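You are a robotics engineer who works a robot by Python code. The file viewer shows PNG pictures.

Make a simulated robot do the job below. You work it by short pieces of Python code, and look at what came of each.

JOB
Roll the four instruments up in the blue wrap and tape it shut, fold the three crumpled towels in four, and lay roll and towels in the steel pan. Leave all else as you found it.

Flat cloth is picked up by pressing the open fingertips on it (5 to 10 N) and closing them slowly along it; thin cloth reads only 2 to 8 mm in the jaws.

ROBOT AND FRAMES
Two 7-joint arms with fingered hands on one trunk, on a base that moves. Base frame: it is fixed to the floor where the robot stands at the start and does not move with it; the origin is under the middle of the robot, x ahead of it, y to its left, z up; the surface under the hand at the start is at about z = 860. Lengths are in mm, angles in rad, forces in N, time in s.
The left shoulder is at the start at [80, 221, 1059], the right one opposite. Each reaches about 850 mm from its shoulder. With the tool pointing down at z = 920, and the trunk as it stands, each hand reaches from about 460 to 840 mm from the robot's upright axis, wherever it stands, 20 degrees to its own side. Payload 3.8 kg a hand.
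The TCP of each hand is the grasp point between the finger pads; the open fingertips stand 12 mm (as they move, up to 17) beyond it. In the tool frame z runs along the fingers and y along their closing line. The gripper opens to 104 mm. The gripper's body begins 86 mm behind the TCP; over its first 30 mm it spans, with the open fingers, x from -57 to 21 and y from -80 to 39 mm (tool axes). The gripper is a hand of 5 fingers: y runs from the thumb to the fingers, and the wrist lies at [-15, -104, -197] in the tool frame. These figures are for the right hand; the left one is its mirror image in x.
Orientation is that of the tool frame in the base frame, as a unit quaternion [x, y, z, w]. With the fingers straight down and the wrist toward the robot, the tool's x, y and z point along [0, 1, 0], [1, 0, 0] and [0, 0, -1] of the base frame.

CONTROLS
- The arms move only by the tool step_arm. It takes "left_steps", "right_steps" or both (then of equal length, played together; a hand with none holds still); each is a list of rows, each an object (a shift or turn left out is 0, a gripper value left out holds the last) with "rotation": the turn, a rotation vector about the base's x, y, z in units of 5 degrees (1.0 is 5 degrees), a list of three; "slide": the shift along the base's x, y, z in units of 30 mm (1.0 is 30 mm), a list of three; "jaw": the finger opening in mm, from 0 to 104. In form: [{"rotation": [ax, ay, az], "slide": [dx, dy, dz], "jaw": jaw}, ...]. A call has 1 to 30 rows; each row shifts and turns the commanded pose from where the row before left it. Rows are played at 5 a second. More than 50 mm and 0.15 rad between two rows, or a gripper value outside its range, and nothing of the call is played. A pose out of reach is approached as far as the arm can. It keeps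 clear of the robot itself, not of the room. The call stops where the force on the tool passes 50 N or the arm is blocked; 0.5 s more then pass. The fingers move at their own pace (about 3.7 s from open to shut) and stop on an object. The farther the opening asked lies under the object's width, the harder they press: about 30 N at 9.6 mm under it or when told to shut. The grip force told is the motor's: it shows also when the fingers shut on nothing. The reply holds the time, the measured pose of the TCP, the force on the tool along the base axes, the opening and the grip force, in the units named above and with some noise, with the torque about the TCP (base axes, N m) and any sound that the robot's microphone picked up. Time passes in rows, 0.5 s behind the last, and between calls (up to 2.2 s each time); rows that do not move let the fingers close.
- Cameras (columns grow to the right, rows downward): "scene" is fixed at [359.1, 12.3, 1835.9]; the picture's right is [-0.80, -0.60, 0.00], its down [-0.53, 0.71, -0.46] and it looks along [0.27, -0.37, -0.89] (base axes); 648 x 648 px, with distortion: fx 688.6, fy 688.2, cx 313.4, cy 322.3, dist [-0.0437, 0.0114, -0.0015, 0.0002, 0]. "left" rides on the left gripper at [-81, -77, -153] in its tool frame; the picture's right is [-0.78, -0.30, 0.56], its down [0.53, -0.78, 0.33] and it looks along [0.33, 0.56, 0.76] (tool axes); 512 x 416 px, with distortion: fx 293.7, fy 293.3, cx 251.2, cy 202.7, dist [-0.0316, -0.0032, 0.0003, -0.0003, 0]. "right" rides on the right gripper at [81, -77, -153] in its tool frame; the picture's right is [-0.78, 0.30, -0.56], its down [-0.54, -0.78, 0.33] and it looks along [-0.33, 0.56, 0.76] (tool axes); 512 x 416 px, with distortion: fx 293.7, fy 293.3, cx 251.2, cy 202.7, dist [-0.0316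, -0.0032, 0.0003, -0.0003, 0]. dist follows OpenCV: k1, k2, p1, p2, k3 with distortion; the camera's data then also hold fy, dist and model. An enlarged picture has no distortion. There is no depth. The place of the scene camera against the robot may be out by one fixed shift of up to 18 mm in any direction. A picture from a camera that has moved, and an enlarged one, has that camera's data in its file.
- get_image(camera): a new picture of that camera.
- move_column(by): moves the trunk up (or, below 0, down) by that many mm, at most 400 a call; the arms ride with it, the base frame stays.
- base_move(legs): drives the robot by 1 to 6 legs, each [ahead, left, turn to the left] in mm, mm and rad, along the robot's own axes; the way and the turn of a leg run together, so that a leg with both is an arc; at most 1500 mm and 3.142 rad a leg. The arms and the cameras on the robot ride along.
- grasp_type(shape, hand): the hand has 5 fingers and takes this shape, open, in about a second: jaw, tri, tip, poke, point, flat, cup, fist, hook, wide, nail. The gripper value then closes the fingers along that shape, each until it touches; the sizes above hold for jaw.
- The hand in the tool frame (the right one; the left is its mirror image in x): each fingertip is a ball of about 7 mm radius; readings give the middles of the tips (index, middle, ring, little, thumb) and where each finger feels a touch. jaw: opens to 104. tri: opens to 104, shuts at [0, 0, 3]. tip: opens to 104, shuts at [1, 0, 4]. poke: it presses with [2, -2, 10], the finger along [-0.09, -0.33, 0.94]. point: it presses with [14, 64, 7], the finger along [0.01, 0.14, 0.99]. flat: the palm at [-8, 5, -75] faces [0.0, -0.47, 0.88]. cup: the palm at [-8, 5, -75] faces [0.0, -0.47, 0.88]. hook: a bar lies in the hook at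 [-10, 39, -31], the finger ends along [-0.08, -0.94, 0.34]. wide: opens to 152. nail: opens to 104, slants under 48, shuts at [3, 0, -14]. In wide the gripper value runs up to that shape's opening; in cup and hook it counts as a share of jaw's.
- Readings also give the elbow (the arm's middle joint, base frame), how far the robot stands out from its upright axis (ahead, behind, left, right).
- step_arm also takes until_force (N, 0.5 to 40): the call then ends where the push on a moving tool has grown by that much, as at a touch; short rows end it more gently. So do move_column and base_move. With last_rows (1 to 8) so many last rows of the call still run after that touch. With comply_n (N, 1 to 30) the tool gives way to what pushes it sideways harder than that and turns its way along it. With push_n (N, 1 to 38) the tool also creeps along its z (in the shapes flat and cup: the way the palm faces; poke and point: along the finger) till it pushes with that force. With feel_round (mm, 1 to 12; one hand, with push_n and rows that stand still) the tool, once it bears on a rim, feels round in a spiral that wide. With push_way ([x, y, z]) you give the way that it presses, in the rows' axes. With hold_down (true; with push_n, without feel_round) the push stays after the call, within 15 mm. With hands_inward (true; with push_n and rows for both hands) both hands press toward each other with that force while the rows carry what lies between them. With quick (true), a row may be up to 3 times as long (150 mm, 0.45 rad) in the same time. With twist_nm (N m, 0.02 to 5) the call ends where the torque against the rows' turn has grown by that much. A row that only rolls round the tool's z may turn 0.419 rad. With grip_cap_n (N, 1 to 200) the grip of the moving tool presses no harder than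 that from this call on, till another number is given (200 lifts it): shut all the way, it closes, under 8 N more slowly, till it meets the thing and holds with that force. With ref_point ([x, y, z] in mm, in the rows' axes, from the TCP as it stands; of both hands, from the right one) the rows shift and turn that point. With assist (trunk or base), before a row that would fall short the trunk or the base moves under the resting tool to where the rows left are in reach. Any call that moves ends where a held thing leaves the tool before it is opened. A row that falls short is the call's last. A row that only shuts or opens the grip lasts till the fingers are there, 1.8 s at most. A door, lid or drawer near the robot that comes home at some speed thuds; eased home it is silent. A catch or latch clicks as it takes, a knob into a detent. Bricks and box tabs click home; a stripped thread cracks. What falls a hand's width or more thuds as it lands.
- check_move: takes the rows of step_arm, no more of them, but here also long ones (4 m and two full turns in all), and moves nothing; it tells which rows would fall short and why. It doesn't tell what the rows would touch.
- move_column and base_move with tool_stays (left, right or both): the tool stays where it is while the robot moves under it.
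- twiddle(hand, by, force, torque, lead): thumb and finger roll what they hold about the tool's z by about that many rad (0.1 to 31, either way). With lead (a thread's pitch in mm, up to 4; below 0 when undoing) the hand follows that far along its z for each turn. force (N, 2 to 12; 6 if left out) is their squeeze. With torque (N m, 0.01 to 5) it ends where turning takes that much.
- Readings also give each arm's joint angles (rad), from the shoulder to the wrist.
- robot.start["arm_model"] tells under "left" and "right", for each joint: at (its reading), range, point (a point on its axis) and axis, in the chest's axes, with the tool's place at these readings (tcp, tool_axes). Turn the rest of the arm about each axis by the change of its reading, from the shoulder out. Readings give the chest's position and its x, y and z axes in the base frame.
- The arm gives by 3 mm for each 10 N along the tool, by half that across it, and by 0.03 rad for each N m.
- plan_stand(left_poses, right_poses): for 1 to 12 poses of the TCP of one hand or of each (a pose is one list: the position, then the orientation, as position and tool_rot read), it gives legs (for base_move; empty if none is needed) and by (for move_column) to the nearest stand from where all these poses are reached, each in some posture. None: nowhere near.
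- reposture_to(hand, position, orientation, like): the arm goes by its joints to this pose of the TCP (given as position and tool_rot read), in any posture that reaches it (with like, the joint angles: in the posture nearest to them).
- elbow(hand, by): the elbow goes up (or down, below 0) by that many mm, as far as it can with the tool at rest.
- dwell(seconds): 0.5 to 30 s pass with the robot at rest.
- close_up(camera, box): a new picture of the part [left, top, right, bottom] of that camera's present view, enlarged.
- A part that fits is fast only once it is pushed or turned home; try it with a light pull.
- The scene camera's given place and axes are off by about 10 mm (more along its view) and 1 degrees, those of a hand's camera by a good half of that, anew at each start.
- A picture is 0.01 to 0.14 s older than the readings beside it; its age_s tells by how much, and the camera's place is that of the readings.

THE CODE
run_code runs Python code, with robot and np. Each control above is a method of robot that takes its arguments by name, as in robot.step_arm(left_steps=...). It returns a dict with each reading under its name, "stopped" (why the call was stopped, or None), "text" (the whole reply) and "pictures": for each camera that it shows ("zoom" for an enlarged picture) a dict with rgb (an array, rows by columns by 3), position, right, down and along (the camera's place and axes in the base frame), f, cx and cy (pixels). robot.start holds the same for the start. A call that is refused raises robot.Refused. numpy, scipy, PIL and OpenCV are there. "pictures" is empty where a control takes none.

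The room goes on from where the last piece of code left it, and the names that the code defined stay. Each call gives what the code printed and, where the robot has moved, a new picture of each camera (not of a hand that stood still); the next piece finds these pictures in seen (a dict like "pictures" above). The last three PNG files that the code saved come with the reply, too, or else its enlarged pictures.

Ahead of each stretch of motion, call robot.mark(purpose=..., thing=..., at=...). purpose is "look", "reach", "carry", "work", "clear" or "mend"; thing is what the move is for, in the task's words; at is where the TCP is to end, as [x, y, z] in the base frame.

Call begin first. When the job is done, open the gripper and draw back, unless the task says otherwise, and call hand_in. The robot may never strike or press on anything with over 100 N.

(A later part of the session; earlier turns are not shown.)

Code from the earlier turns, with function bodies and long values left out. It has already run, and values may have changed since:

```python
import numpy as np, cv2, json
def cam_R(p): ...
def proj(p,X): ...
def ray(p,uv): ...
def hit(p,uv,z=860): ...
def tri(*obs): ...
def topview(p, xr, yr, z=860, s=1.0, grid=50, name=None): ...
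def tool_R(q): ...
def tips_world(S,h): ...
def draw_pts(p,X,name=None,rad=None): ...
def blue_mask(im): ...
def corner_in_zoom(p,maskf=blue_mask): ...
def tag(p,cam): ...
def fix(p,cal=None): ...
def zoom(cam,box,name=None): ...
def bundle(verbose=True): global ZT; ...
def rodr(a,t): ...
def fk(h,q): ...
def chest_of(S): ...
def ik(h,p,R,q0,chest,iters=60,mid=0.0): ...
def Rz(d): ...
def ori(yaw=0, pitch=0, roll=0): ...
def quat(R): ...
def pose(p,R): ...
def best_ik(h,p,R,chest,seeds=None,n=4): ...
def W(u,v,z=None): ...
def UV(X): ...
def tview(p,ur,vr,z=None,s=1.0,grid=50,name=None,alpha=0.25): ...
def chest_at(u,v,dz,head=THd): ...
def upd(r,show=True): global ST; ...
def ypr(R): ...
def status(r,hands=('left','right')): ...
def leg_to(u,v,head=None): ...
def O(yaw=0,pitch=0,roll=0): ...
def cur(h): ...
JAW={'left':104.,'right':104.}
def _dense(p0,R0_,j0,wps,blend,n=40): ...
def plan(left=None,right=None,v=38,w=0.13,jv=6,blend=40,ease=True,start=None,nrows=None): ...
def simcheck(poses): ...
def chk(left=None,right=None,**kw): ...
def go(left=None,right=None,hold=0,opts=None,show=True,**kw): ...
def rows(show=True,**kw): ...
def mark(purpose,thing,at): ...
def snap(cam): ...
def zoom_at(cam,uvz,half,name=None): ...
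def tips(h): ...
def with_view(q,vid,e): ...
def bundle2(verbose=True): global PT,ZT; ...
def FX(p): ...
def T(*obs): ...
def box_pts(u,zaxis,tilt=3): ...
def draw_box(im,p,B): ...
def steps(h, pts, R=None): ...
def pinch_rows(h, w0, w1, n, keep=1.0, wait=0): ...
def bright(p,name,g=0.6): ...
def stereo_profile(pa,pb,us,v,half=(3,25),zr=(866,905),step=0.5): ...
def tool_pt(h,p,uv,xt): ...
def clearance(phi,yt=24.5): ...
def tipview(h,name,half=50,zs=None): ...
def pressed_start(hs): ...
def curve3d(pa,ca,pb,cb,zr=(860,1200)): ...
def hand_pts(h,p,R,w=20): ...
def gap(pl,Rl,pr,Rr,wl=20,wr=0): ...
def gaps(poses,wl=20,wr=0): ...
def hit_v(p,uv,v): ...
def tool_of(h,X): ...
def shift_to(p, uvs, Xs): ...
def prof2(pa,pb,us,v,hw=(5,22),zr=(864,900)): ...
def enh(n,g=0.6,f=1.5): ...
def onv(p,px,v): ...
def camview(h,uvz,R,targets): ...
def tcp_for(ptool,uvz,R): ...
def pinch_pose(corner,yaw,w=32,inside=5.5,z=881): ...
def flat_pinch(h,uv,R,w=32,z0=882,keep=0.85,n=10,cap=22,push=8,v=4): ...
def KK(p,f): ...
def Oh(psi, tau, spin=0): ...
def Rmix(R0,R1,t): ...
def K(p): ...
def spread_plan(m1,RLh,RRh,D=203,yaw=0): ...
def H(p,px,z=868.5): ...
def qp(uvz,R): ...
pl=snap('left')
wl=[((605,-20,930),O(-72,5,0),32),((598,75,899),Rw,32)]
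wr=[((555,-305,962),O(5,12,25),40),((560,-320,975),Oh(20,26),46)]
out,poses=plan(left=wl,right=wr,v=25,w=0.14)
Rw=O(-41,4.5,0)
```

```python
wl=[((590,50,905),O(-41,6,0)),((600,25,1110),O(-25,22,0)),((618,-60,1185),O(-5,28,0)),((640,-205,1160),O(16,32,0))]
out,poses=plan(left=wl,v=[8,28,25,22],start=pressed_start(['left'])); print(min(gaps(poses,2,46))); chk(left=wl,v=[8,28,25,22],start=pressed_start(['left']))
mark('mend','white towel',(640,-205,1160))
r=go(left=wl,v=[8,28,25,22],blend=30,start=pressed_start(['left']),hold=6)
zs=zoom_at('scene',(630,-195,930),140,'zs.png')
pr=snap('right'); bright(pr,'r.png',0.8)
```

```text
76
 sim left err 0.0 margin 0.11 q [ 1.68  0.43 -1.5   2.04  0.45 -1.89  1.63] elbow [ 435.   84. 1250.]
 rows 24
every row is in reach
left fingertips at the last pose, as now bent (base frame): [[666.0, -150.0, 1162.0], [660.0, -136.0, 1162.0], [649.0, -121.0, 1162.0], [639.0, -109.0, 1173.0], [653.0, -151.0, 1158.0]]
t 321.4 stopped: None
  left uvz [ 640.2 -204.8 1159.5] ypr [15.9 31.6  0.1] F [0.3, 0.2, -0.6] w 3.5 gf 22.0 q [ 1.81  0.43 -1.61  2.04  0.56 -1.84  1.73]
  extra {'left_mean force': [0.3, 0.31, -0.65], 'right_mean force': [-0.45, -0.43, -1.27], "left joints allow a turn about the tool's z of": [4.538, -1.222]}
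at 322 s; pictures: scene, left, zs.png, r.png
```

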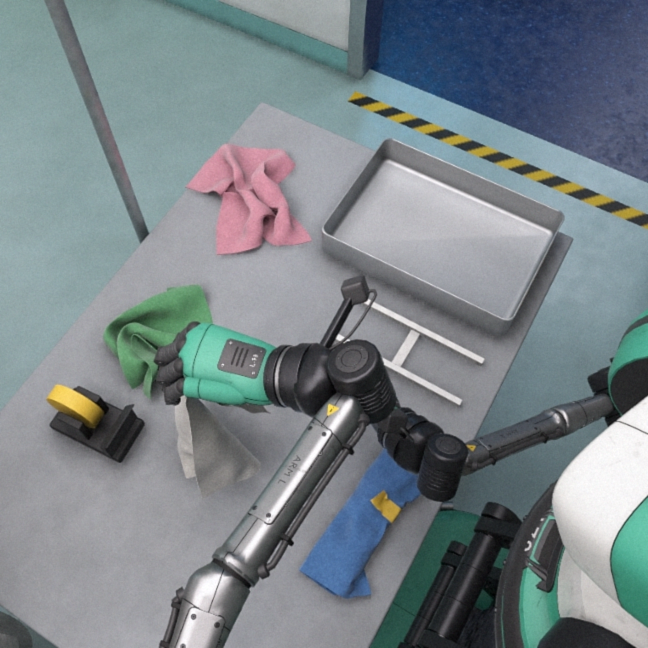

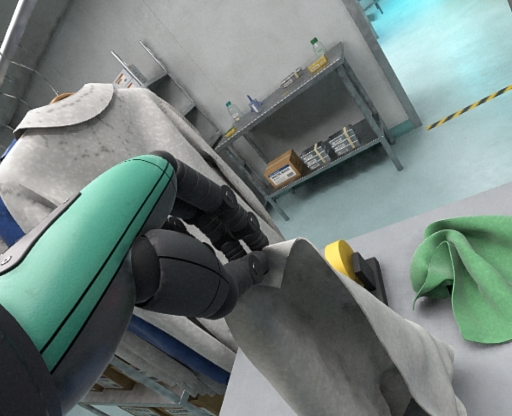

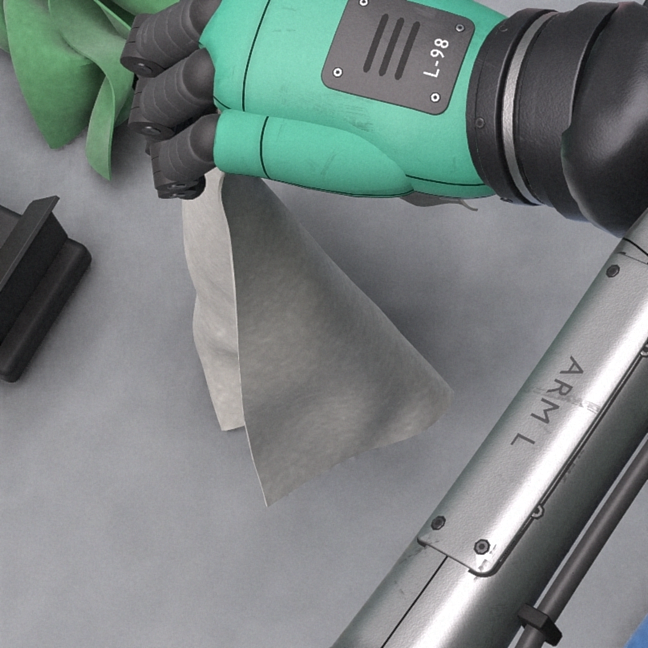

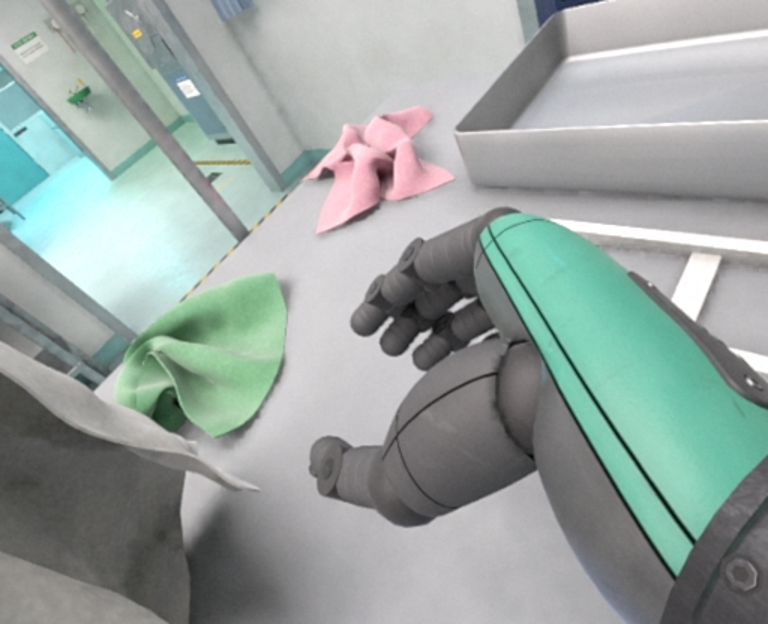

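```python
zr=zoom('right',[40,240,200,370],'zr.png'); enh('zr.png',0.7)
zs=zoom('scene',[205,360,313,468],'zs.png'); enh('zs.png',0.6,1.2)
zl=zoom('left',[330,286,490,416],'zl.png'); enh('zl.png',0.7)
```

```text
at 324 s; pictures: zr.png, zs.png, zl.png
```

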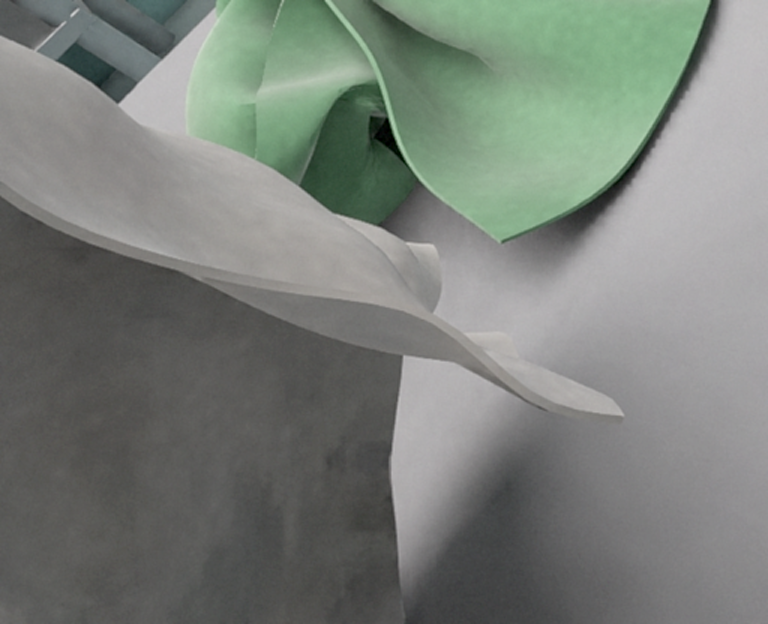

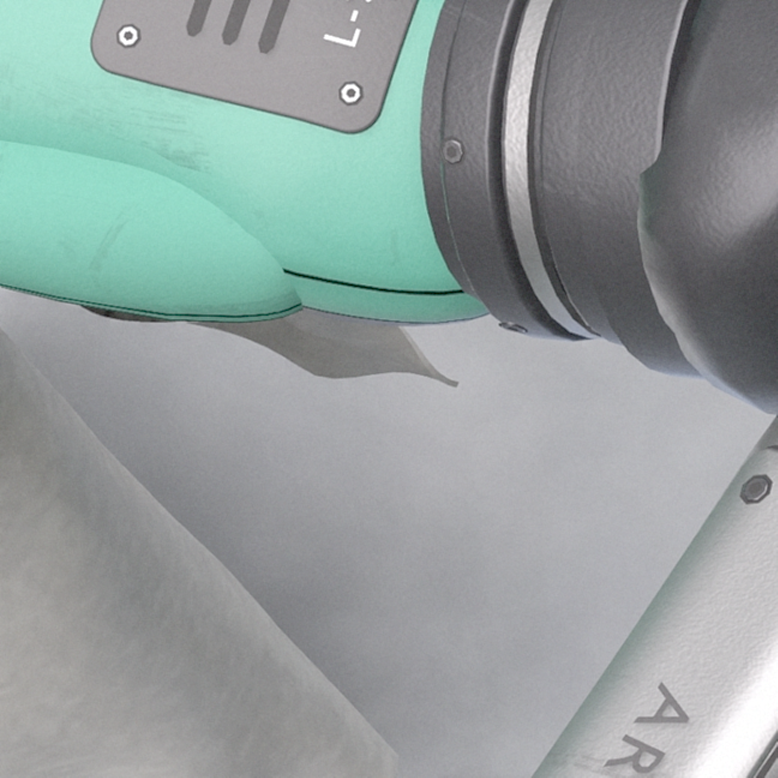

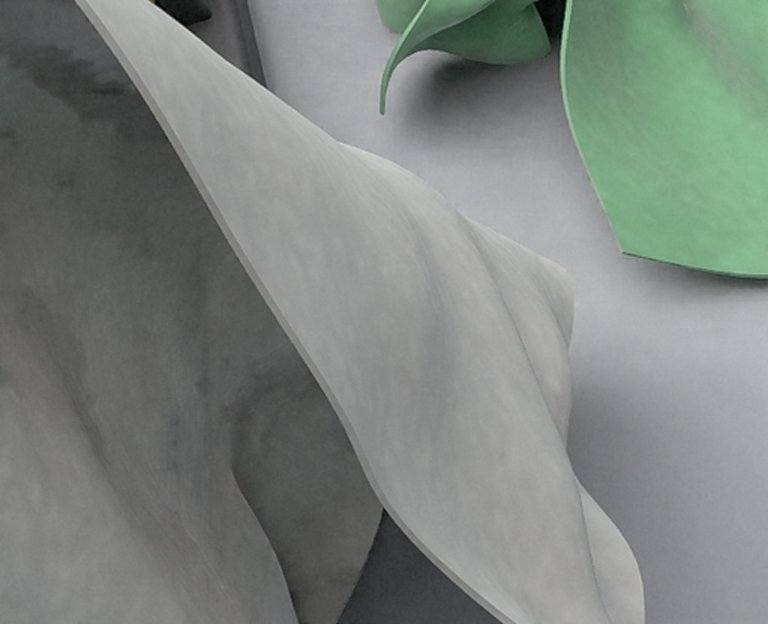

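```python
print('corner',T((zr,K((622,416))),(zs,KK((458,385),1.2))))
ve=[K(p) for p in [(622,416),(580,413),(545,405),(510,385),(470,345),(430,318),(380,303),(300,292),(210,275),(120,252),(50,220),(0,188)]]
print('vertical edge (scene)',curve3d(zs,[KK(p,1.2) for p in [(445,378),(430,365),(415,345),(402,327)]],zr,ve,zr=(900,1100)))
print('vertical edge (left)',curve3d(zl,[K(p) for p in [(510,620),(450,572),(390,512),(345,420),(280,315),(220,215)]],zr,ve,zr=(900,1150)))
be=[K(p) for p in [(622,416),(610,398),(560,375),(520,358),(505,335),(470,333)]]
print('bottom edge (scene)',curve3d(zs,[KK(p,1.2) for p in [(430,378),(400,372),(365,374),(330,378),(290,360)]],zr,be,zr=(880,1000)))
```

```text
corner (array([ 588.4, -260. ,  956.8]), array([0.1, 0.1]))
vertical edge (scene) [[ 588.7 -257.2  966.5    0.2]
 [ 590.9 -256.2  972.5    0.3]
 [ 594.1 -256.7  977.5    0.6]
 [ 596.8 -257.   982.5    0.1]]
vertical edge (left) [[ 610.9 -250.5  993.     0.2]
 [ 613.  -246.6 1004.     0.3]
 [ 617.  -242.8 1014.5    0.4]
 [ 628.6 -239.4 1018.5    0. ]
 [ 644.9 -231.6 1020.5   25.9]
 [ 670.8 -217.6 1010.    62.9]]
bottom edge (scene) [[ 594.8 -259.5  952.5    0.1]
 [ 601.5 -258.8  948.     0.6]
 [ 609.4 -257.3  939.5    0.1]
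 [ 617.3 -255.5  930.5    0.1]
 [ 625.7 -254.1  932.     0.2]]
at 324 s; pictures: none, as the robot has not moved
```

```python
Rh=Oh(14,22)
wr=[((560,-268,966),Rh,44),((605,-257,961),Rh,40)]
chk(right=wr,v=12,w=0.1,blend=15)
mark('reach','white towel',(605,-257,961))
r=go(right=wr,v=12,w=0.1,blend=15,show=False)
r=rows(right_steps=[{'jaw':28.0},{'jaw':16.0},{'jaw':4.0},{'jaw':0.0},{},{},{}],grip_cap_n=18)
zr=zoom_at('right',(605,-257,961),45,'zr.png'); enh('zr.png',0.7)
print(np.linalg.norm(cur('left')[0]-cur('right')[0]))
```

```text
sim right err 0.0 margin 0.26 q [-0.02 -0.06 -0.76  1.92 -1.24 -1.3   2.45] elbow [ 159. -415.  943.]
 rows 9
every row is in reach
right fingertips at the last pose, as now bent (base frame): [[640.0, -230.0, 966.0], [634.0, -232.0, 950.0], [625.0, -236.0, 935.0], [610.0, -243.0, 927.0], [617.0, -175.0, 959.0]]
t 329.7 stopped: None
  right uvz [ 605.2 -256.7  961.4] ypr [-76.   -0.   68.1] F [-0.4, -0.5, -1.2] w 2.3 gf 18.4 q [ 0.18  0.12 -0.92  1.92 -1.06 -1.52  2.55]
  extra {'left_mean force': [0.27, 0.44, -0.64], 'right_mean force': [-0.33, -0.51, -1.19], "right joints allow a turn about the tool's z of": [0.698, -5.061]}
207.7758648159117
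at 330 s; pictures: scene, right, zr.png
```

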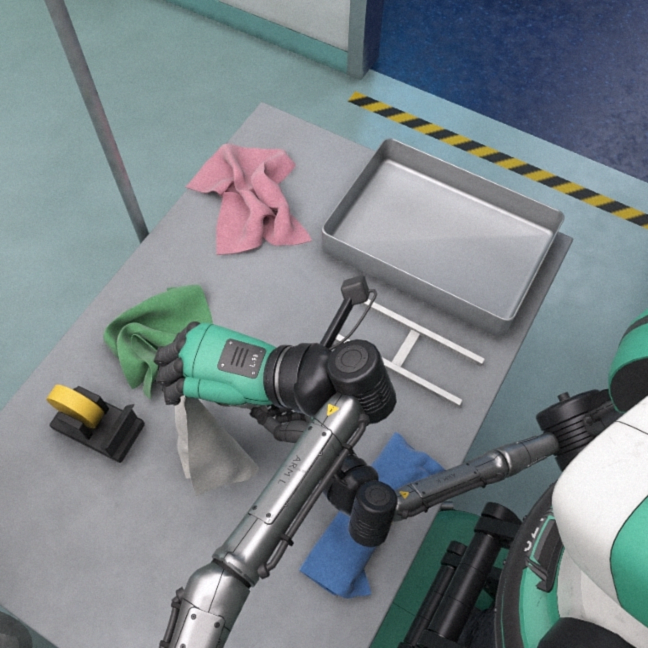

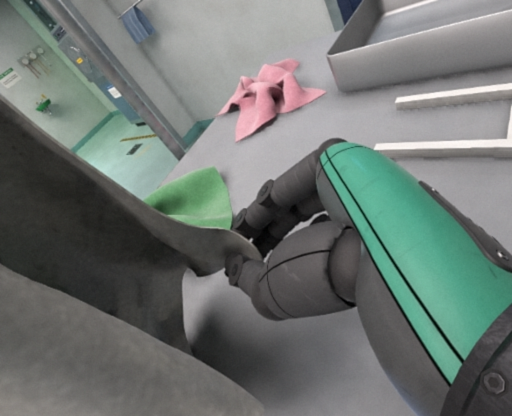

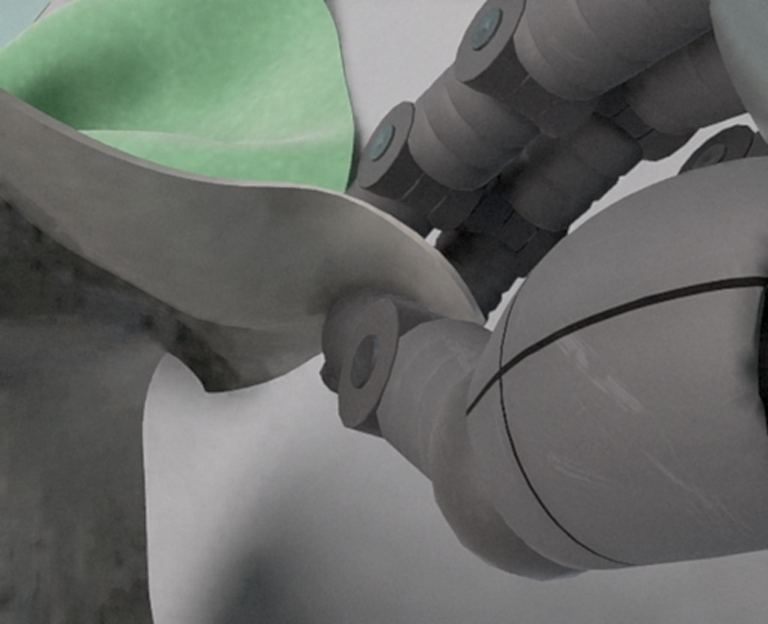

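```python
RLh=O(-30,16,0); RRh=O(16,28,-4)
wl,wr=spread_plan((556,-108,1128),RLh,RRh,D=208)
wl[-1]=(wl[-1][0]+[0,0,-8],wl[-1][1]); wr[-1]=(wr[-1][0]+[0,0,8],wr[-1][1])
print(np.round([w_[0] for w_ in wl]),np.round([w_[0] for w_ in wr]))
out,poses=plan(left=wl,right=wr,v=22,w=0.11,blend=40); print(gaps(poses,2,2)); print(np.linalg.norm(poses['left'][0]-poses['right'][0],axis=1).round())
chk(left=wl,right=wr,v=22,w=0.11,blend=40)
```

```text
[[ 627. -143. 1175.]
 [ 607.  -87. 1174.]
 [ 583.  -40. 1157.]
 [ 556.   -4. 1120.]] [[ 597. -257. 1005.]
 [ 585. -252. 1048.]
 [ 571. -237. 1091.]
 [ 556. -212. 1136.]]
[84, 82, 78, 78, 80, 83, 84, 77, 71, 67, 66, 66, 68, 71, 75, 80, 88, 93]
[208. 207. 205. 205. 205. 205. 205. 205. 205. 205. 205. 205. 205. 204. 204. 204. 207. 209.]
 sim left err 0.0 margin 0.11 q [ 1.58  1.63 -1.35  2.37  1.45 -0.79  0.3 ] elbow [ 169.  284. 1240.]
 sim right err 0.0 margin 0.11 q [ 0.59  0.05 -0.76  2.37 -0.21 -1.75  0.45] elbow [ 326. -446.  992.]
 rows 17
every row is in reach
left fingertips at the last pose, as now bent (base frame): [[560.0, 33.0, 1119.0], [566.0, 50.0, 1119.0], [568.0, 67.0, 1121.0], [573.0, 81.0, 1133.0], [550.0, 42.0, 1118.0]]
right fingertips at the last pose, as now bent (base frame): [[579.0, -156.0, 1136.0], [583.0, -171.0, 1137.0], [583.0, -189.0, 1138.0], [584.0, -203.0, 1152.0], [568.0, -166.0, 1133.0]]
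at 330 s; pictures: scene
```

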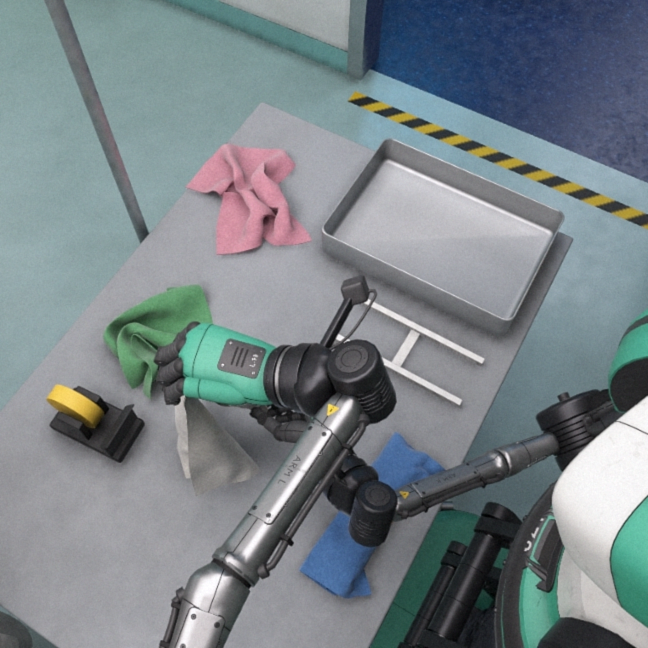

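```python
mark('work','white towel',(556,-212,1136))
r=go(left=wl,right=wr,v=22,w=0.11,blend=40,hold=4)
pl=snap('left'); pr=snap('right'); bright(pl,'l.png',0.8); bright(pr,'r.png',0.8)
zs=zoom_at('scene',(550,-108,1000),150,'zs.png')
```

```text
t 334.0 stopped: None
  left uvz [ 555.5   -4.  1120.1] ypr [-29.7  16.3  -0.3] F [0.1, 0.1, -0.6] w 3.5 gf 22.3 q [ 1.73  1.64 -1.5   2.37  1.45 -0.79  0.31]
  right uvz [ 555.3 -212.1 1135.9] ypr [16.  28.1 -4. ] F [0.0, -0.2, -0.7] w 2.0 gf 18.2 q [ 0.83  0.27 -0.88  2.38  0.   -1.79  0.74]
  extra {'left_mean force': [0.12, 0.01, -0.48], 'right_mean force': [-0.23, -0.27, -0.55], "left joints allow a turn about the tool's z of": [3.491, -2.443], "right joints allow a turn about the tool's z of": [0.698, -4.363]}
at 334 s; pictures: scene, right, left, l.png, r.png, zs.png
```

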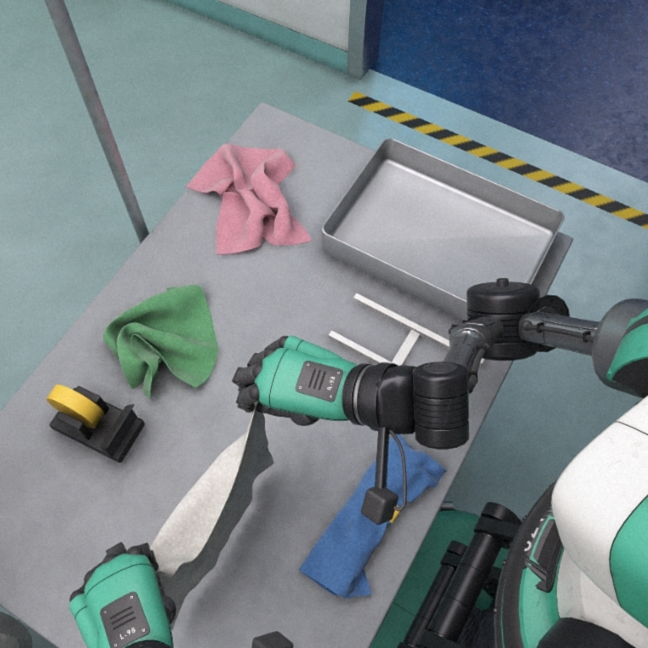

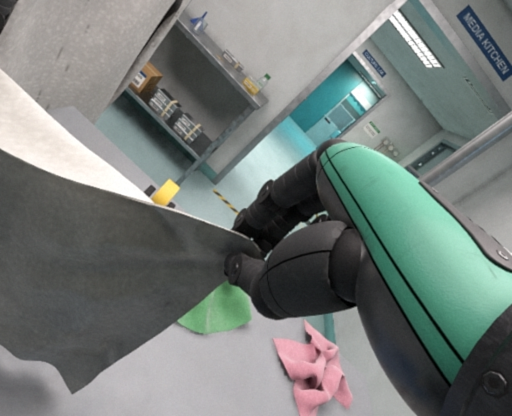

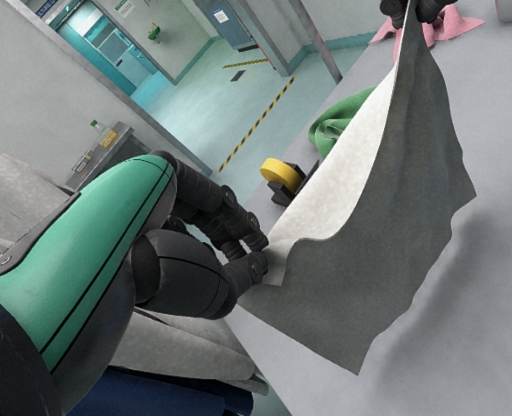

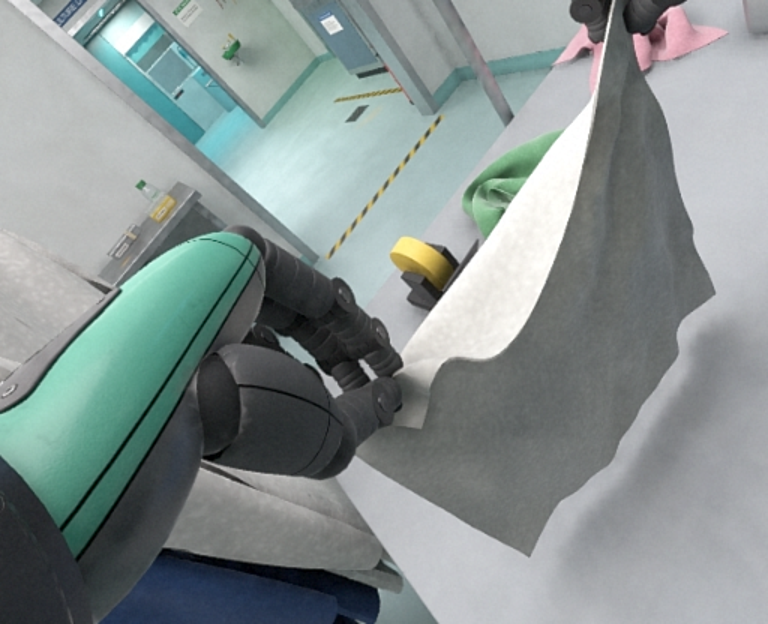

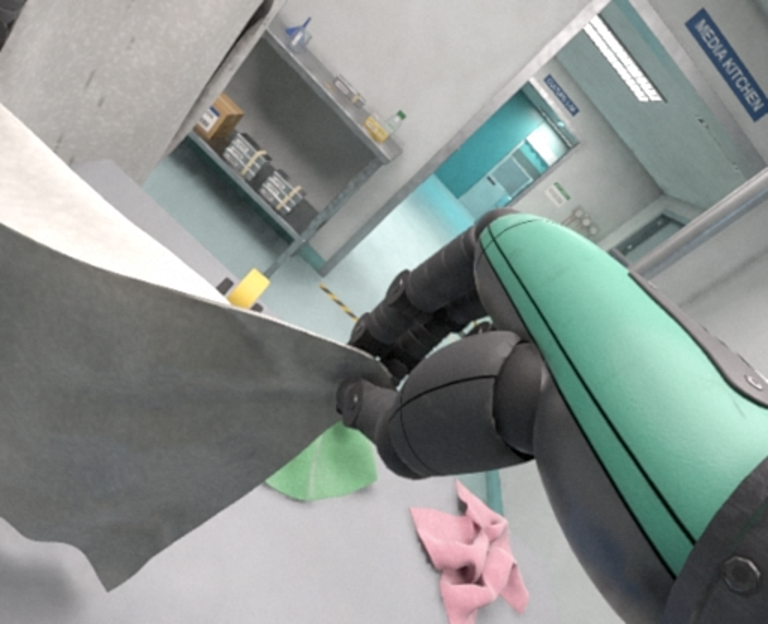

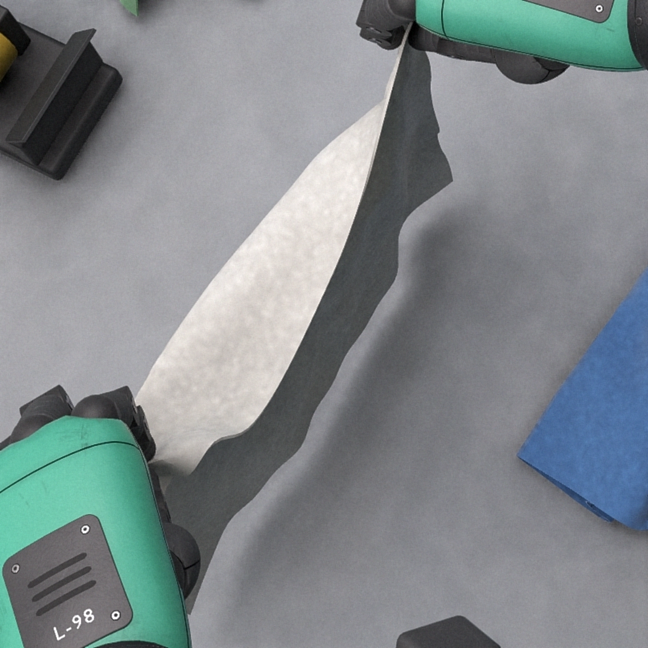

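```python
print('BR',T((zs,(452,180)),(pr,K((108,591)))),T((pl,K((716,293))),(pr,K((108,591)))))
print('BL',T((zs,(192,612)),(pl,K((530,556)))))
be=[K(p) for p in [(716,293),(680,325),(678,360),(650,400),(620,440),(612,462),(560,502),(530,556)]]
print('bottom',curve3d(zs,[(403,222),(397,275),(345,360),(305,440),(232,520),(205,575)],pl,be,zr=(870,960)))
```

```text
BR (array([ 558.2, -217.3,  889.9]), array([2.2, 2.2])) (array([ 559.3, -215.3,  890.4]), array([2.1, 2.1]))
BL (array([541. ,  28. , 942.1]), array([0.8, 0.8]))
bottom [[ 569.2 -185.8  890.     0.1]
 [ 544.9 -151.7  944.5    0. ]
 [ 552.  -107.2  904.     0.1]
 [ 542.8  -62.7  925.5    0.1]
 [ 551.6  -13.6  927.     0.3]
 [ 546.8   12.9  933.5    0.3]]
at 334 s; pictures: none, as the robot has not moved
```

```python
def onu(p,px,u):
    p=fix(p); o=UV(p['position']); d=UV(p['position']+ray(p,px))-o; return (o+d*(u-o[0])/d[0]).round(1)
for u_ in [545,560,575]: print(u_,onu(pl,K((530,556)),u_),onu(pl,K((612,462)),u_),onu(pl,K((678,360)),u_))
print(curve3d(pr,[K(p) for p in [(80,548),(45,541),(15,532),(2,520)]],pl,be,zr=(870,960)))
```

```text
545 [545.   28.6 933.4] [545.  -55.  914.2] [ 545.  -140.6  920.4]
560 [560.   34.  897.5] [560.  -59.2 876.2] [ 560.  -154.4  883.1]
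575 [575.   39.4 861.7] [575.  -63.4 838.2] [ 575.  -168.3  845.8]
[[ 545.1 -181.3  936.     0. ]
 [ 566.7 -163.5  870.     0.5]
 [ 560.2 -145.6  870.     4.6]
 [ 560.9 -134.2  870.     4. ]]
at 334 s; pictures: none, as the robot has not moved
```

```python
wr=[((542,-213,1118),RRh),((572,-213,1094),RRh),((628,-213,1045),O(15,31,-4)),((680,-213,994),O(14,33,-4))]
wl=[((542,-3,1106),RLh),((572,-3,1083),RLh),((628,-3,1033),O(-33,15,0)),((680,-3,982),O(-35,14,0))]
chk(left=wl,right=wr,v=15,w=0.1,blend=12)
mark('work','white towel',(680,-213,994))
r=go(left=wl,right=wr,v=[8,12,15,15],w=0.1,blend=12,hold=2)
zs=zoom_at('scene',(620,-105,880),175,'zs.png'); tview(zs,(520,740),(-280,60),z=868.5,s=2.6,grid=20,name='tw.png',alpha=0.15)
pl=snap('left'); bright(pl,'l.png',0.8)
```

```text
sim left err 0.0 margin 0.11 q [ 1.23  1.21 -1.34  1.82  1.42 -0.57 -0.03] elbow [ 281.  254. 1189.]
 sim right err 0.0 margin 0.11 q [ 0.66  0.37 -0.96  1.93 -0.23 -1.14  0.91] elbow [ 333. -535. 1012.]
 rows 15
every row is in reach
left fingertips at the last pose, as now bent (base frame): [[683.0, 45.0, 980.0], [692.0, 60.0, 981.0], [694.0, 77.0, 983.0], [701.0, 91.0, 995.0], [675.0, 55.0, 981.0]]
right fingertips at the last pose, as now bent (base frame): [[704.0, -146.0, 996.0], [707.0, -162.0, 995.0], [706.0, -180.0, 996.0], [705.0, -194.0, 1009.0], [693.0, -156.0, 991.0]]
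t 338.2 stopped: None
  left uvz [680.   -3.3 982.2] ypr [-35.3  13.9   0.2] F [0.0, -0.2, 0.0] w 3.5 gf 21.7 q [ 1.56  1.21 -1.72  1.81  1.49 -0.47 -0.01]
  right uvz [ 680.5 -213.3  993.8] ypr [13.7 32.9 -3.5] F [-0.1, -0.1, -0.5] w 2.0 gf 18.0 q [ 0.67  0.38 -0.96  1.92 -0.22 -1.14  0.92]
  extra {'left_mean force': [0.21, -0.11, -0.45], 'right_mean force': [0.13, 0.01, -0.55], "left joints allow a turn about the tool's z of": [0.0, 0.0], "right joints allow a turn about the tool's z of": [1.396, -4.189]}
at 338 s; pictures: scene, right, left, zs.png, tw.png, l.png
```

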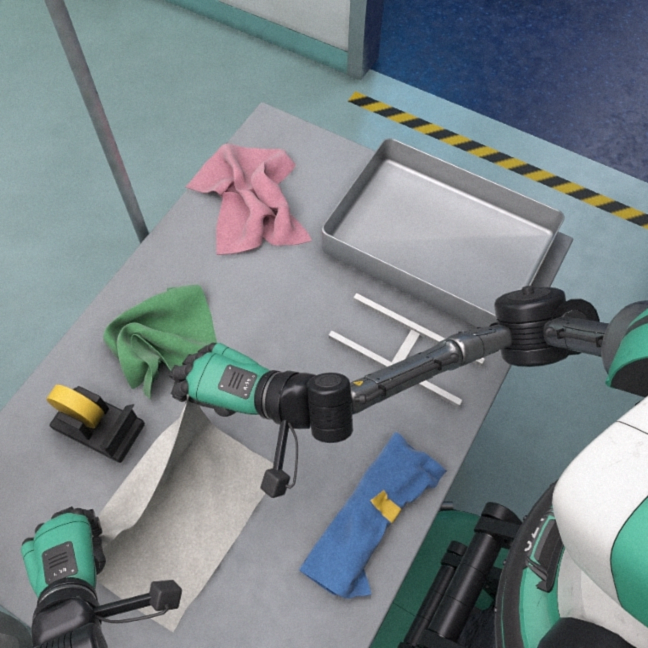

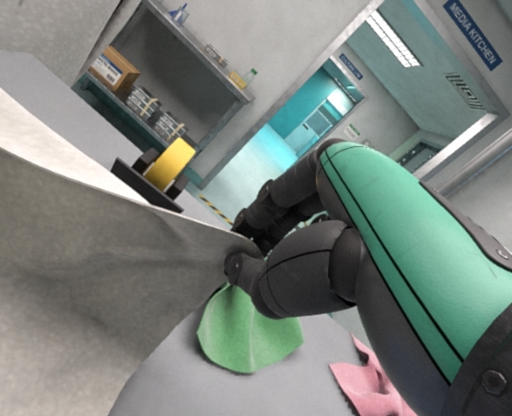

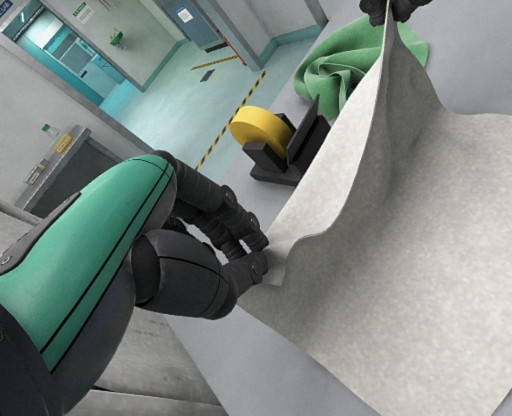

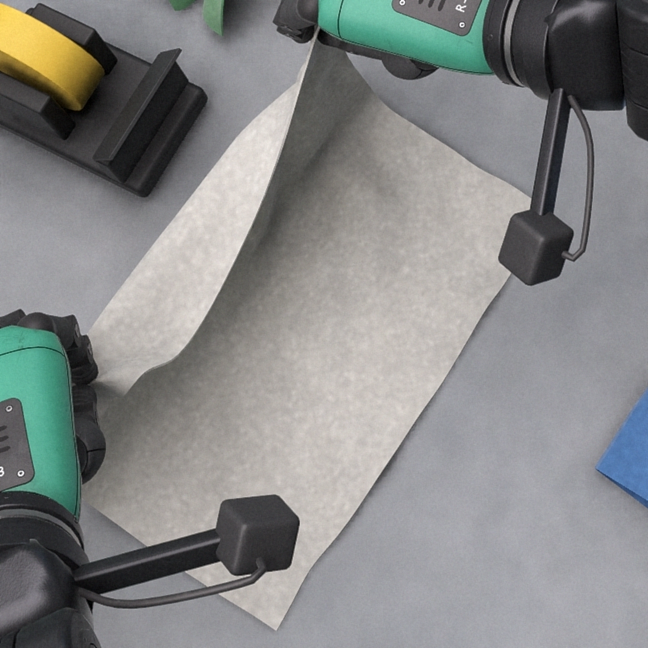

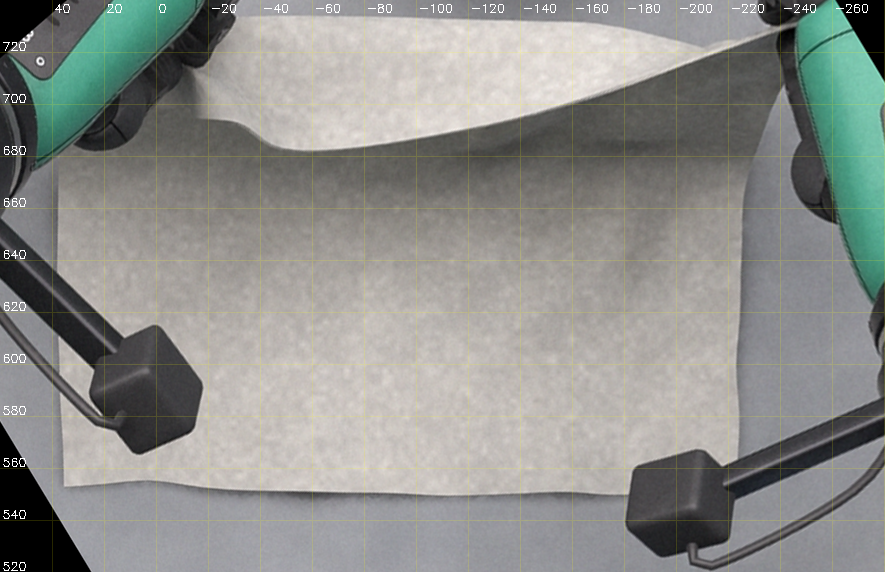

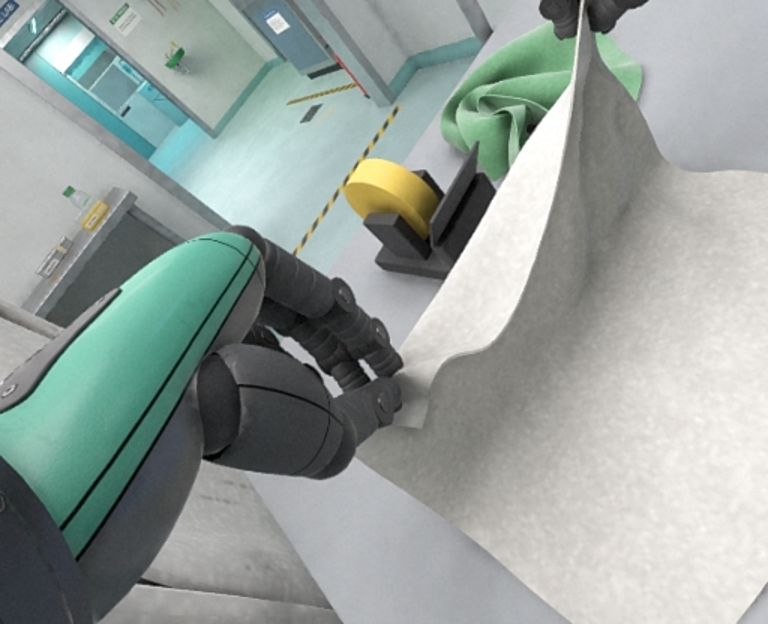

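```python
RRf=O(14,33,-3); RLf=O(-45,6,0)
wr=[((660,-212.5,968),RRf),((622,-212,936),RRf),((589,-211,902),RRf),((582,-211,888),RRf)]
wl=[((668,-1,956),O(-38,12,0)),((636,2,930),O(-41,9,0)),((608,4,900),RLf),((602,4.5,887),RLf)]
mark('work','white towel',(582,-211,888))
r=go(left=wl,right=wr,v=[14,14,12,6],w=0.1,blend=20,hold=1)
zs=zoom_at('scene',(620,-95,875),170,'zs.png'); tview(zs,(520,740),(-280,60),z=872,s=2.6,grid=20,name='tw.png',alpha=0.15)
zr=zoom_at('right',(570,-205,876),50,'zr.png'); enh('zr.png',0.8)
```

```text
t 341.5 stopped: None
  left uvz [602.    4.9 887. ] ypr [-44.7   6.    0.2] F [0.0, -0.2, 0.0] w 3.5 gf 22.3 q [ 1.4   1.28 -1.78  1.88  1.56 -0.44 -0.28]
  right uvz [ 581.8 -210.8  888.2] ypr [14.  32.9 -3.3] F [-0.1, 0.1, -0.6] w 2.0 gf 17.9 q [ 0.38  0.48 -1.12  2.01 -0.59 -1.09  1.16]
  extra {"left joints allow a turn about the tool's z of": [0.0, 0.0], "right joints allow a turn about the tool's z of": [1.396, -5.236]}
at 342 s; pictures: scene, right, left, zs.png, tw.png, zr.png
```

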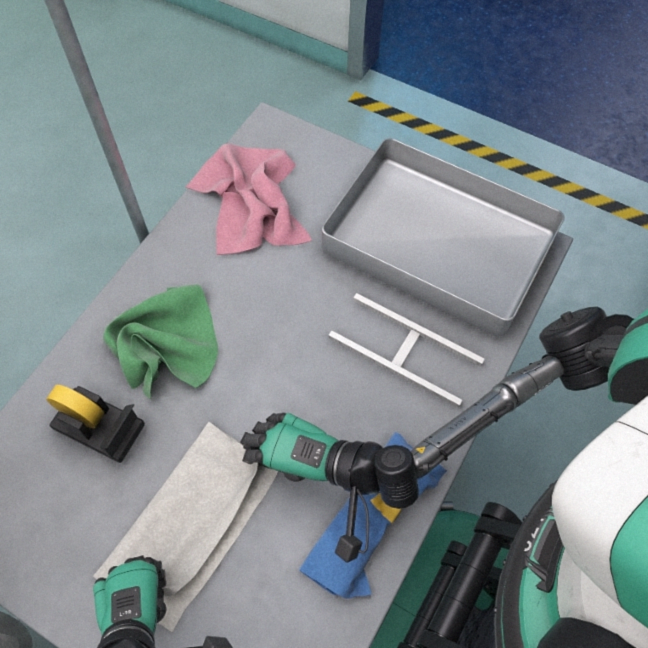

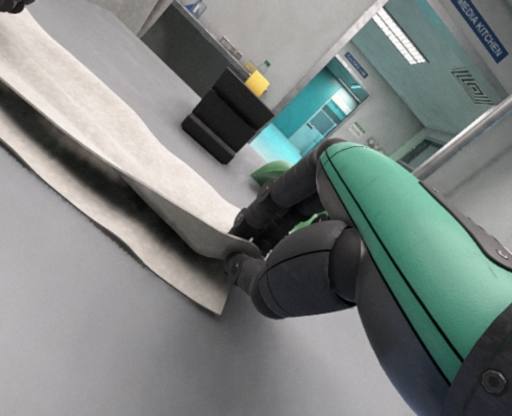

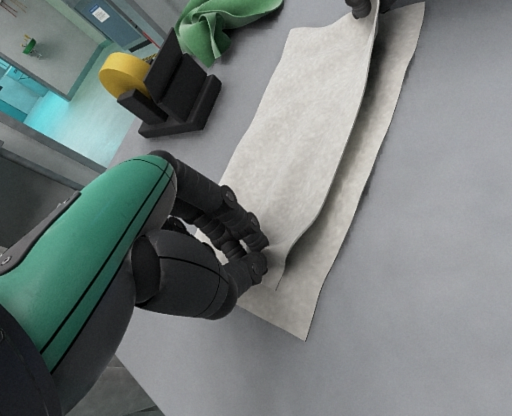

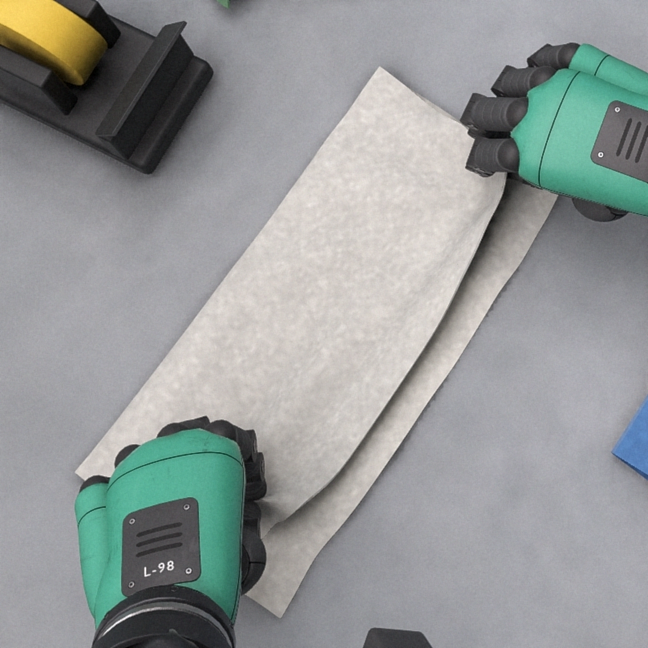

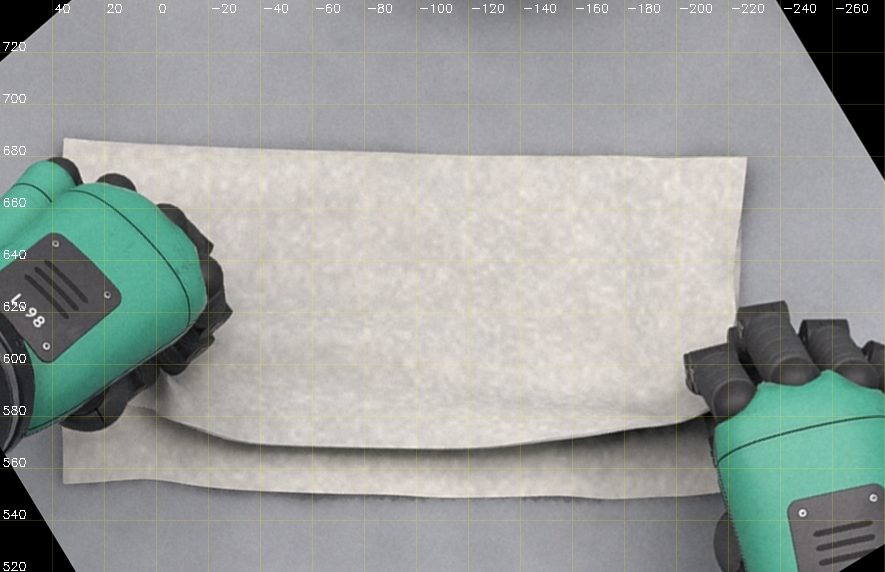

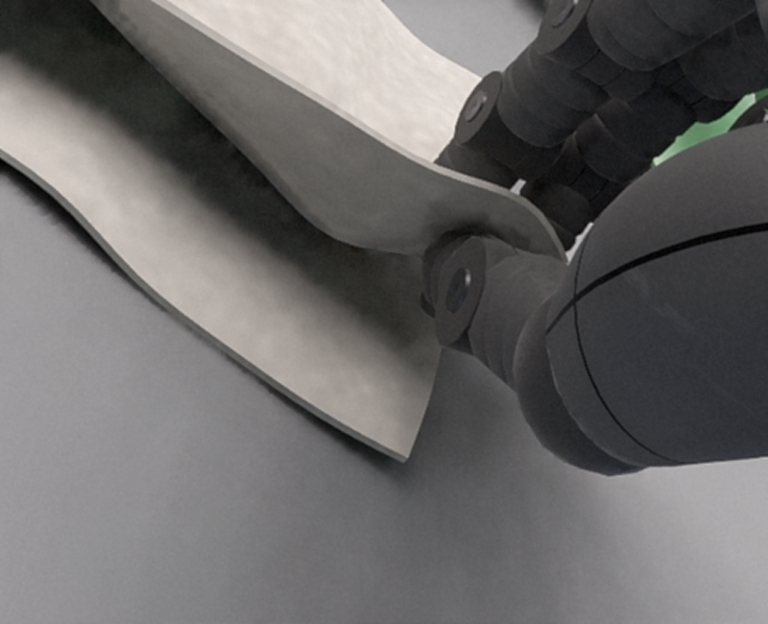

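```python
def release_first(Lq,Rq,yawL=-45):
    dL=np.array([np.cos(np.radians(yawL)),np.sin(np.radians(yawL)),0]); Lq=np.array(Lq,float); Rq=np.array(Rq,float)
    ptsL=[(Lq+[0,0,2],None),(Lq,None)]; ptsR=[(Rq+[0,0,2],None),(Rq,None)]
    for w_ in [8,14,20,26]: ptsL.append((Lq-dL*(w_-2)/2,w_))
    for w_ in [6,12,18,20]: ptsR.append((Rq+[0.4*w_*0.8,0,0.5*w_*0.56],w_))
    e=ptsL[-1][0]; ptsL+=[(e,None),(e+[0,0,5],None),(e+[2,-2,15],None),(e+[8,-10,28],None),(e+[18,-26,40],None)]
    e=np.array(ptsR[-1][0]); ptsR+=[(e+[-4,-2,0],None),(e+[-14,-6,2],None),(e+[-24,-11,6],None),(e+[-31,-15,14],None),(e+[-34,-17,22],None)]
    return rows(left_steps=steps('left',ptsL),right_steps=steps('right',ptsR))
mark('clear','white towel',(555,-228,912))
r=release_first((602,5,883),(583,-211,884.5))
zs=zoom_at('scene',(620,-95,875),170,'zs.png'); tview(zs,(520,740),(-280,60),z=871,s=2.6,grid=20,name='tw.png',alpha=0.15)
zr=zoom_at('right',(575,-205,872),55,'zr.png'); enh('zr.png',0.8)
```

```text
t 344.2 stopped: None
  left uvz [612.2 -13.2 922.8] ypr [-44.6   5.8   0.3] F [0.1, 0.0, -0.2] w 26.5 gf 0.0 q [ 1.51  1.26 -1.8   1.92  1.53 -0.52 -0.18]
  right uvz [ 556.  -228.1  911.9] ypr [14.  32.7 -3.3] F [-0.2, -0.3, -0.6] w 18.7 gf 0.1 q [ 0.34  0.55 -1.1   2.17 -0.58 -1.16  1.12]
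  extra {"left joints allow a turn about the tool's z of": [2.967, 0.0], "right joints allow a turn about the tool's z of": [1.396, -5.411]}
at 344 s; pictures: scene, right, left, zs.png, tw.png, zr.png
```

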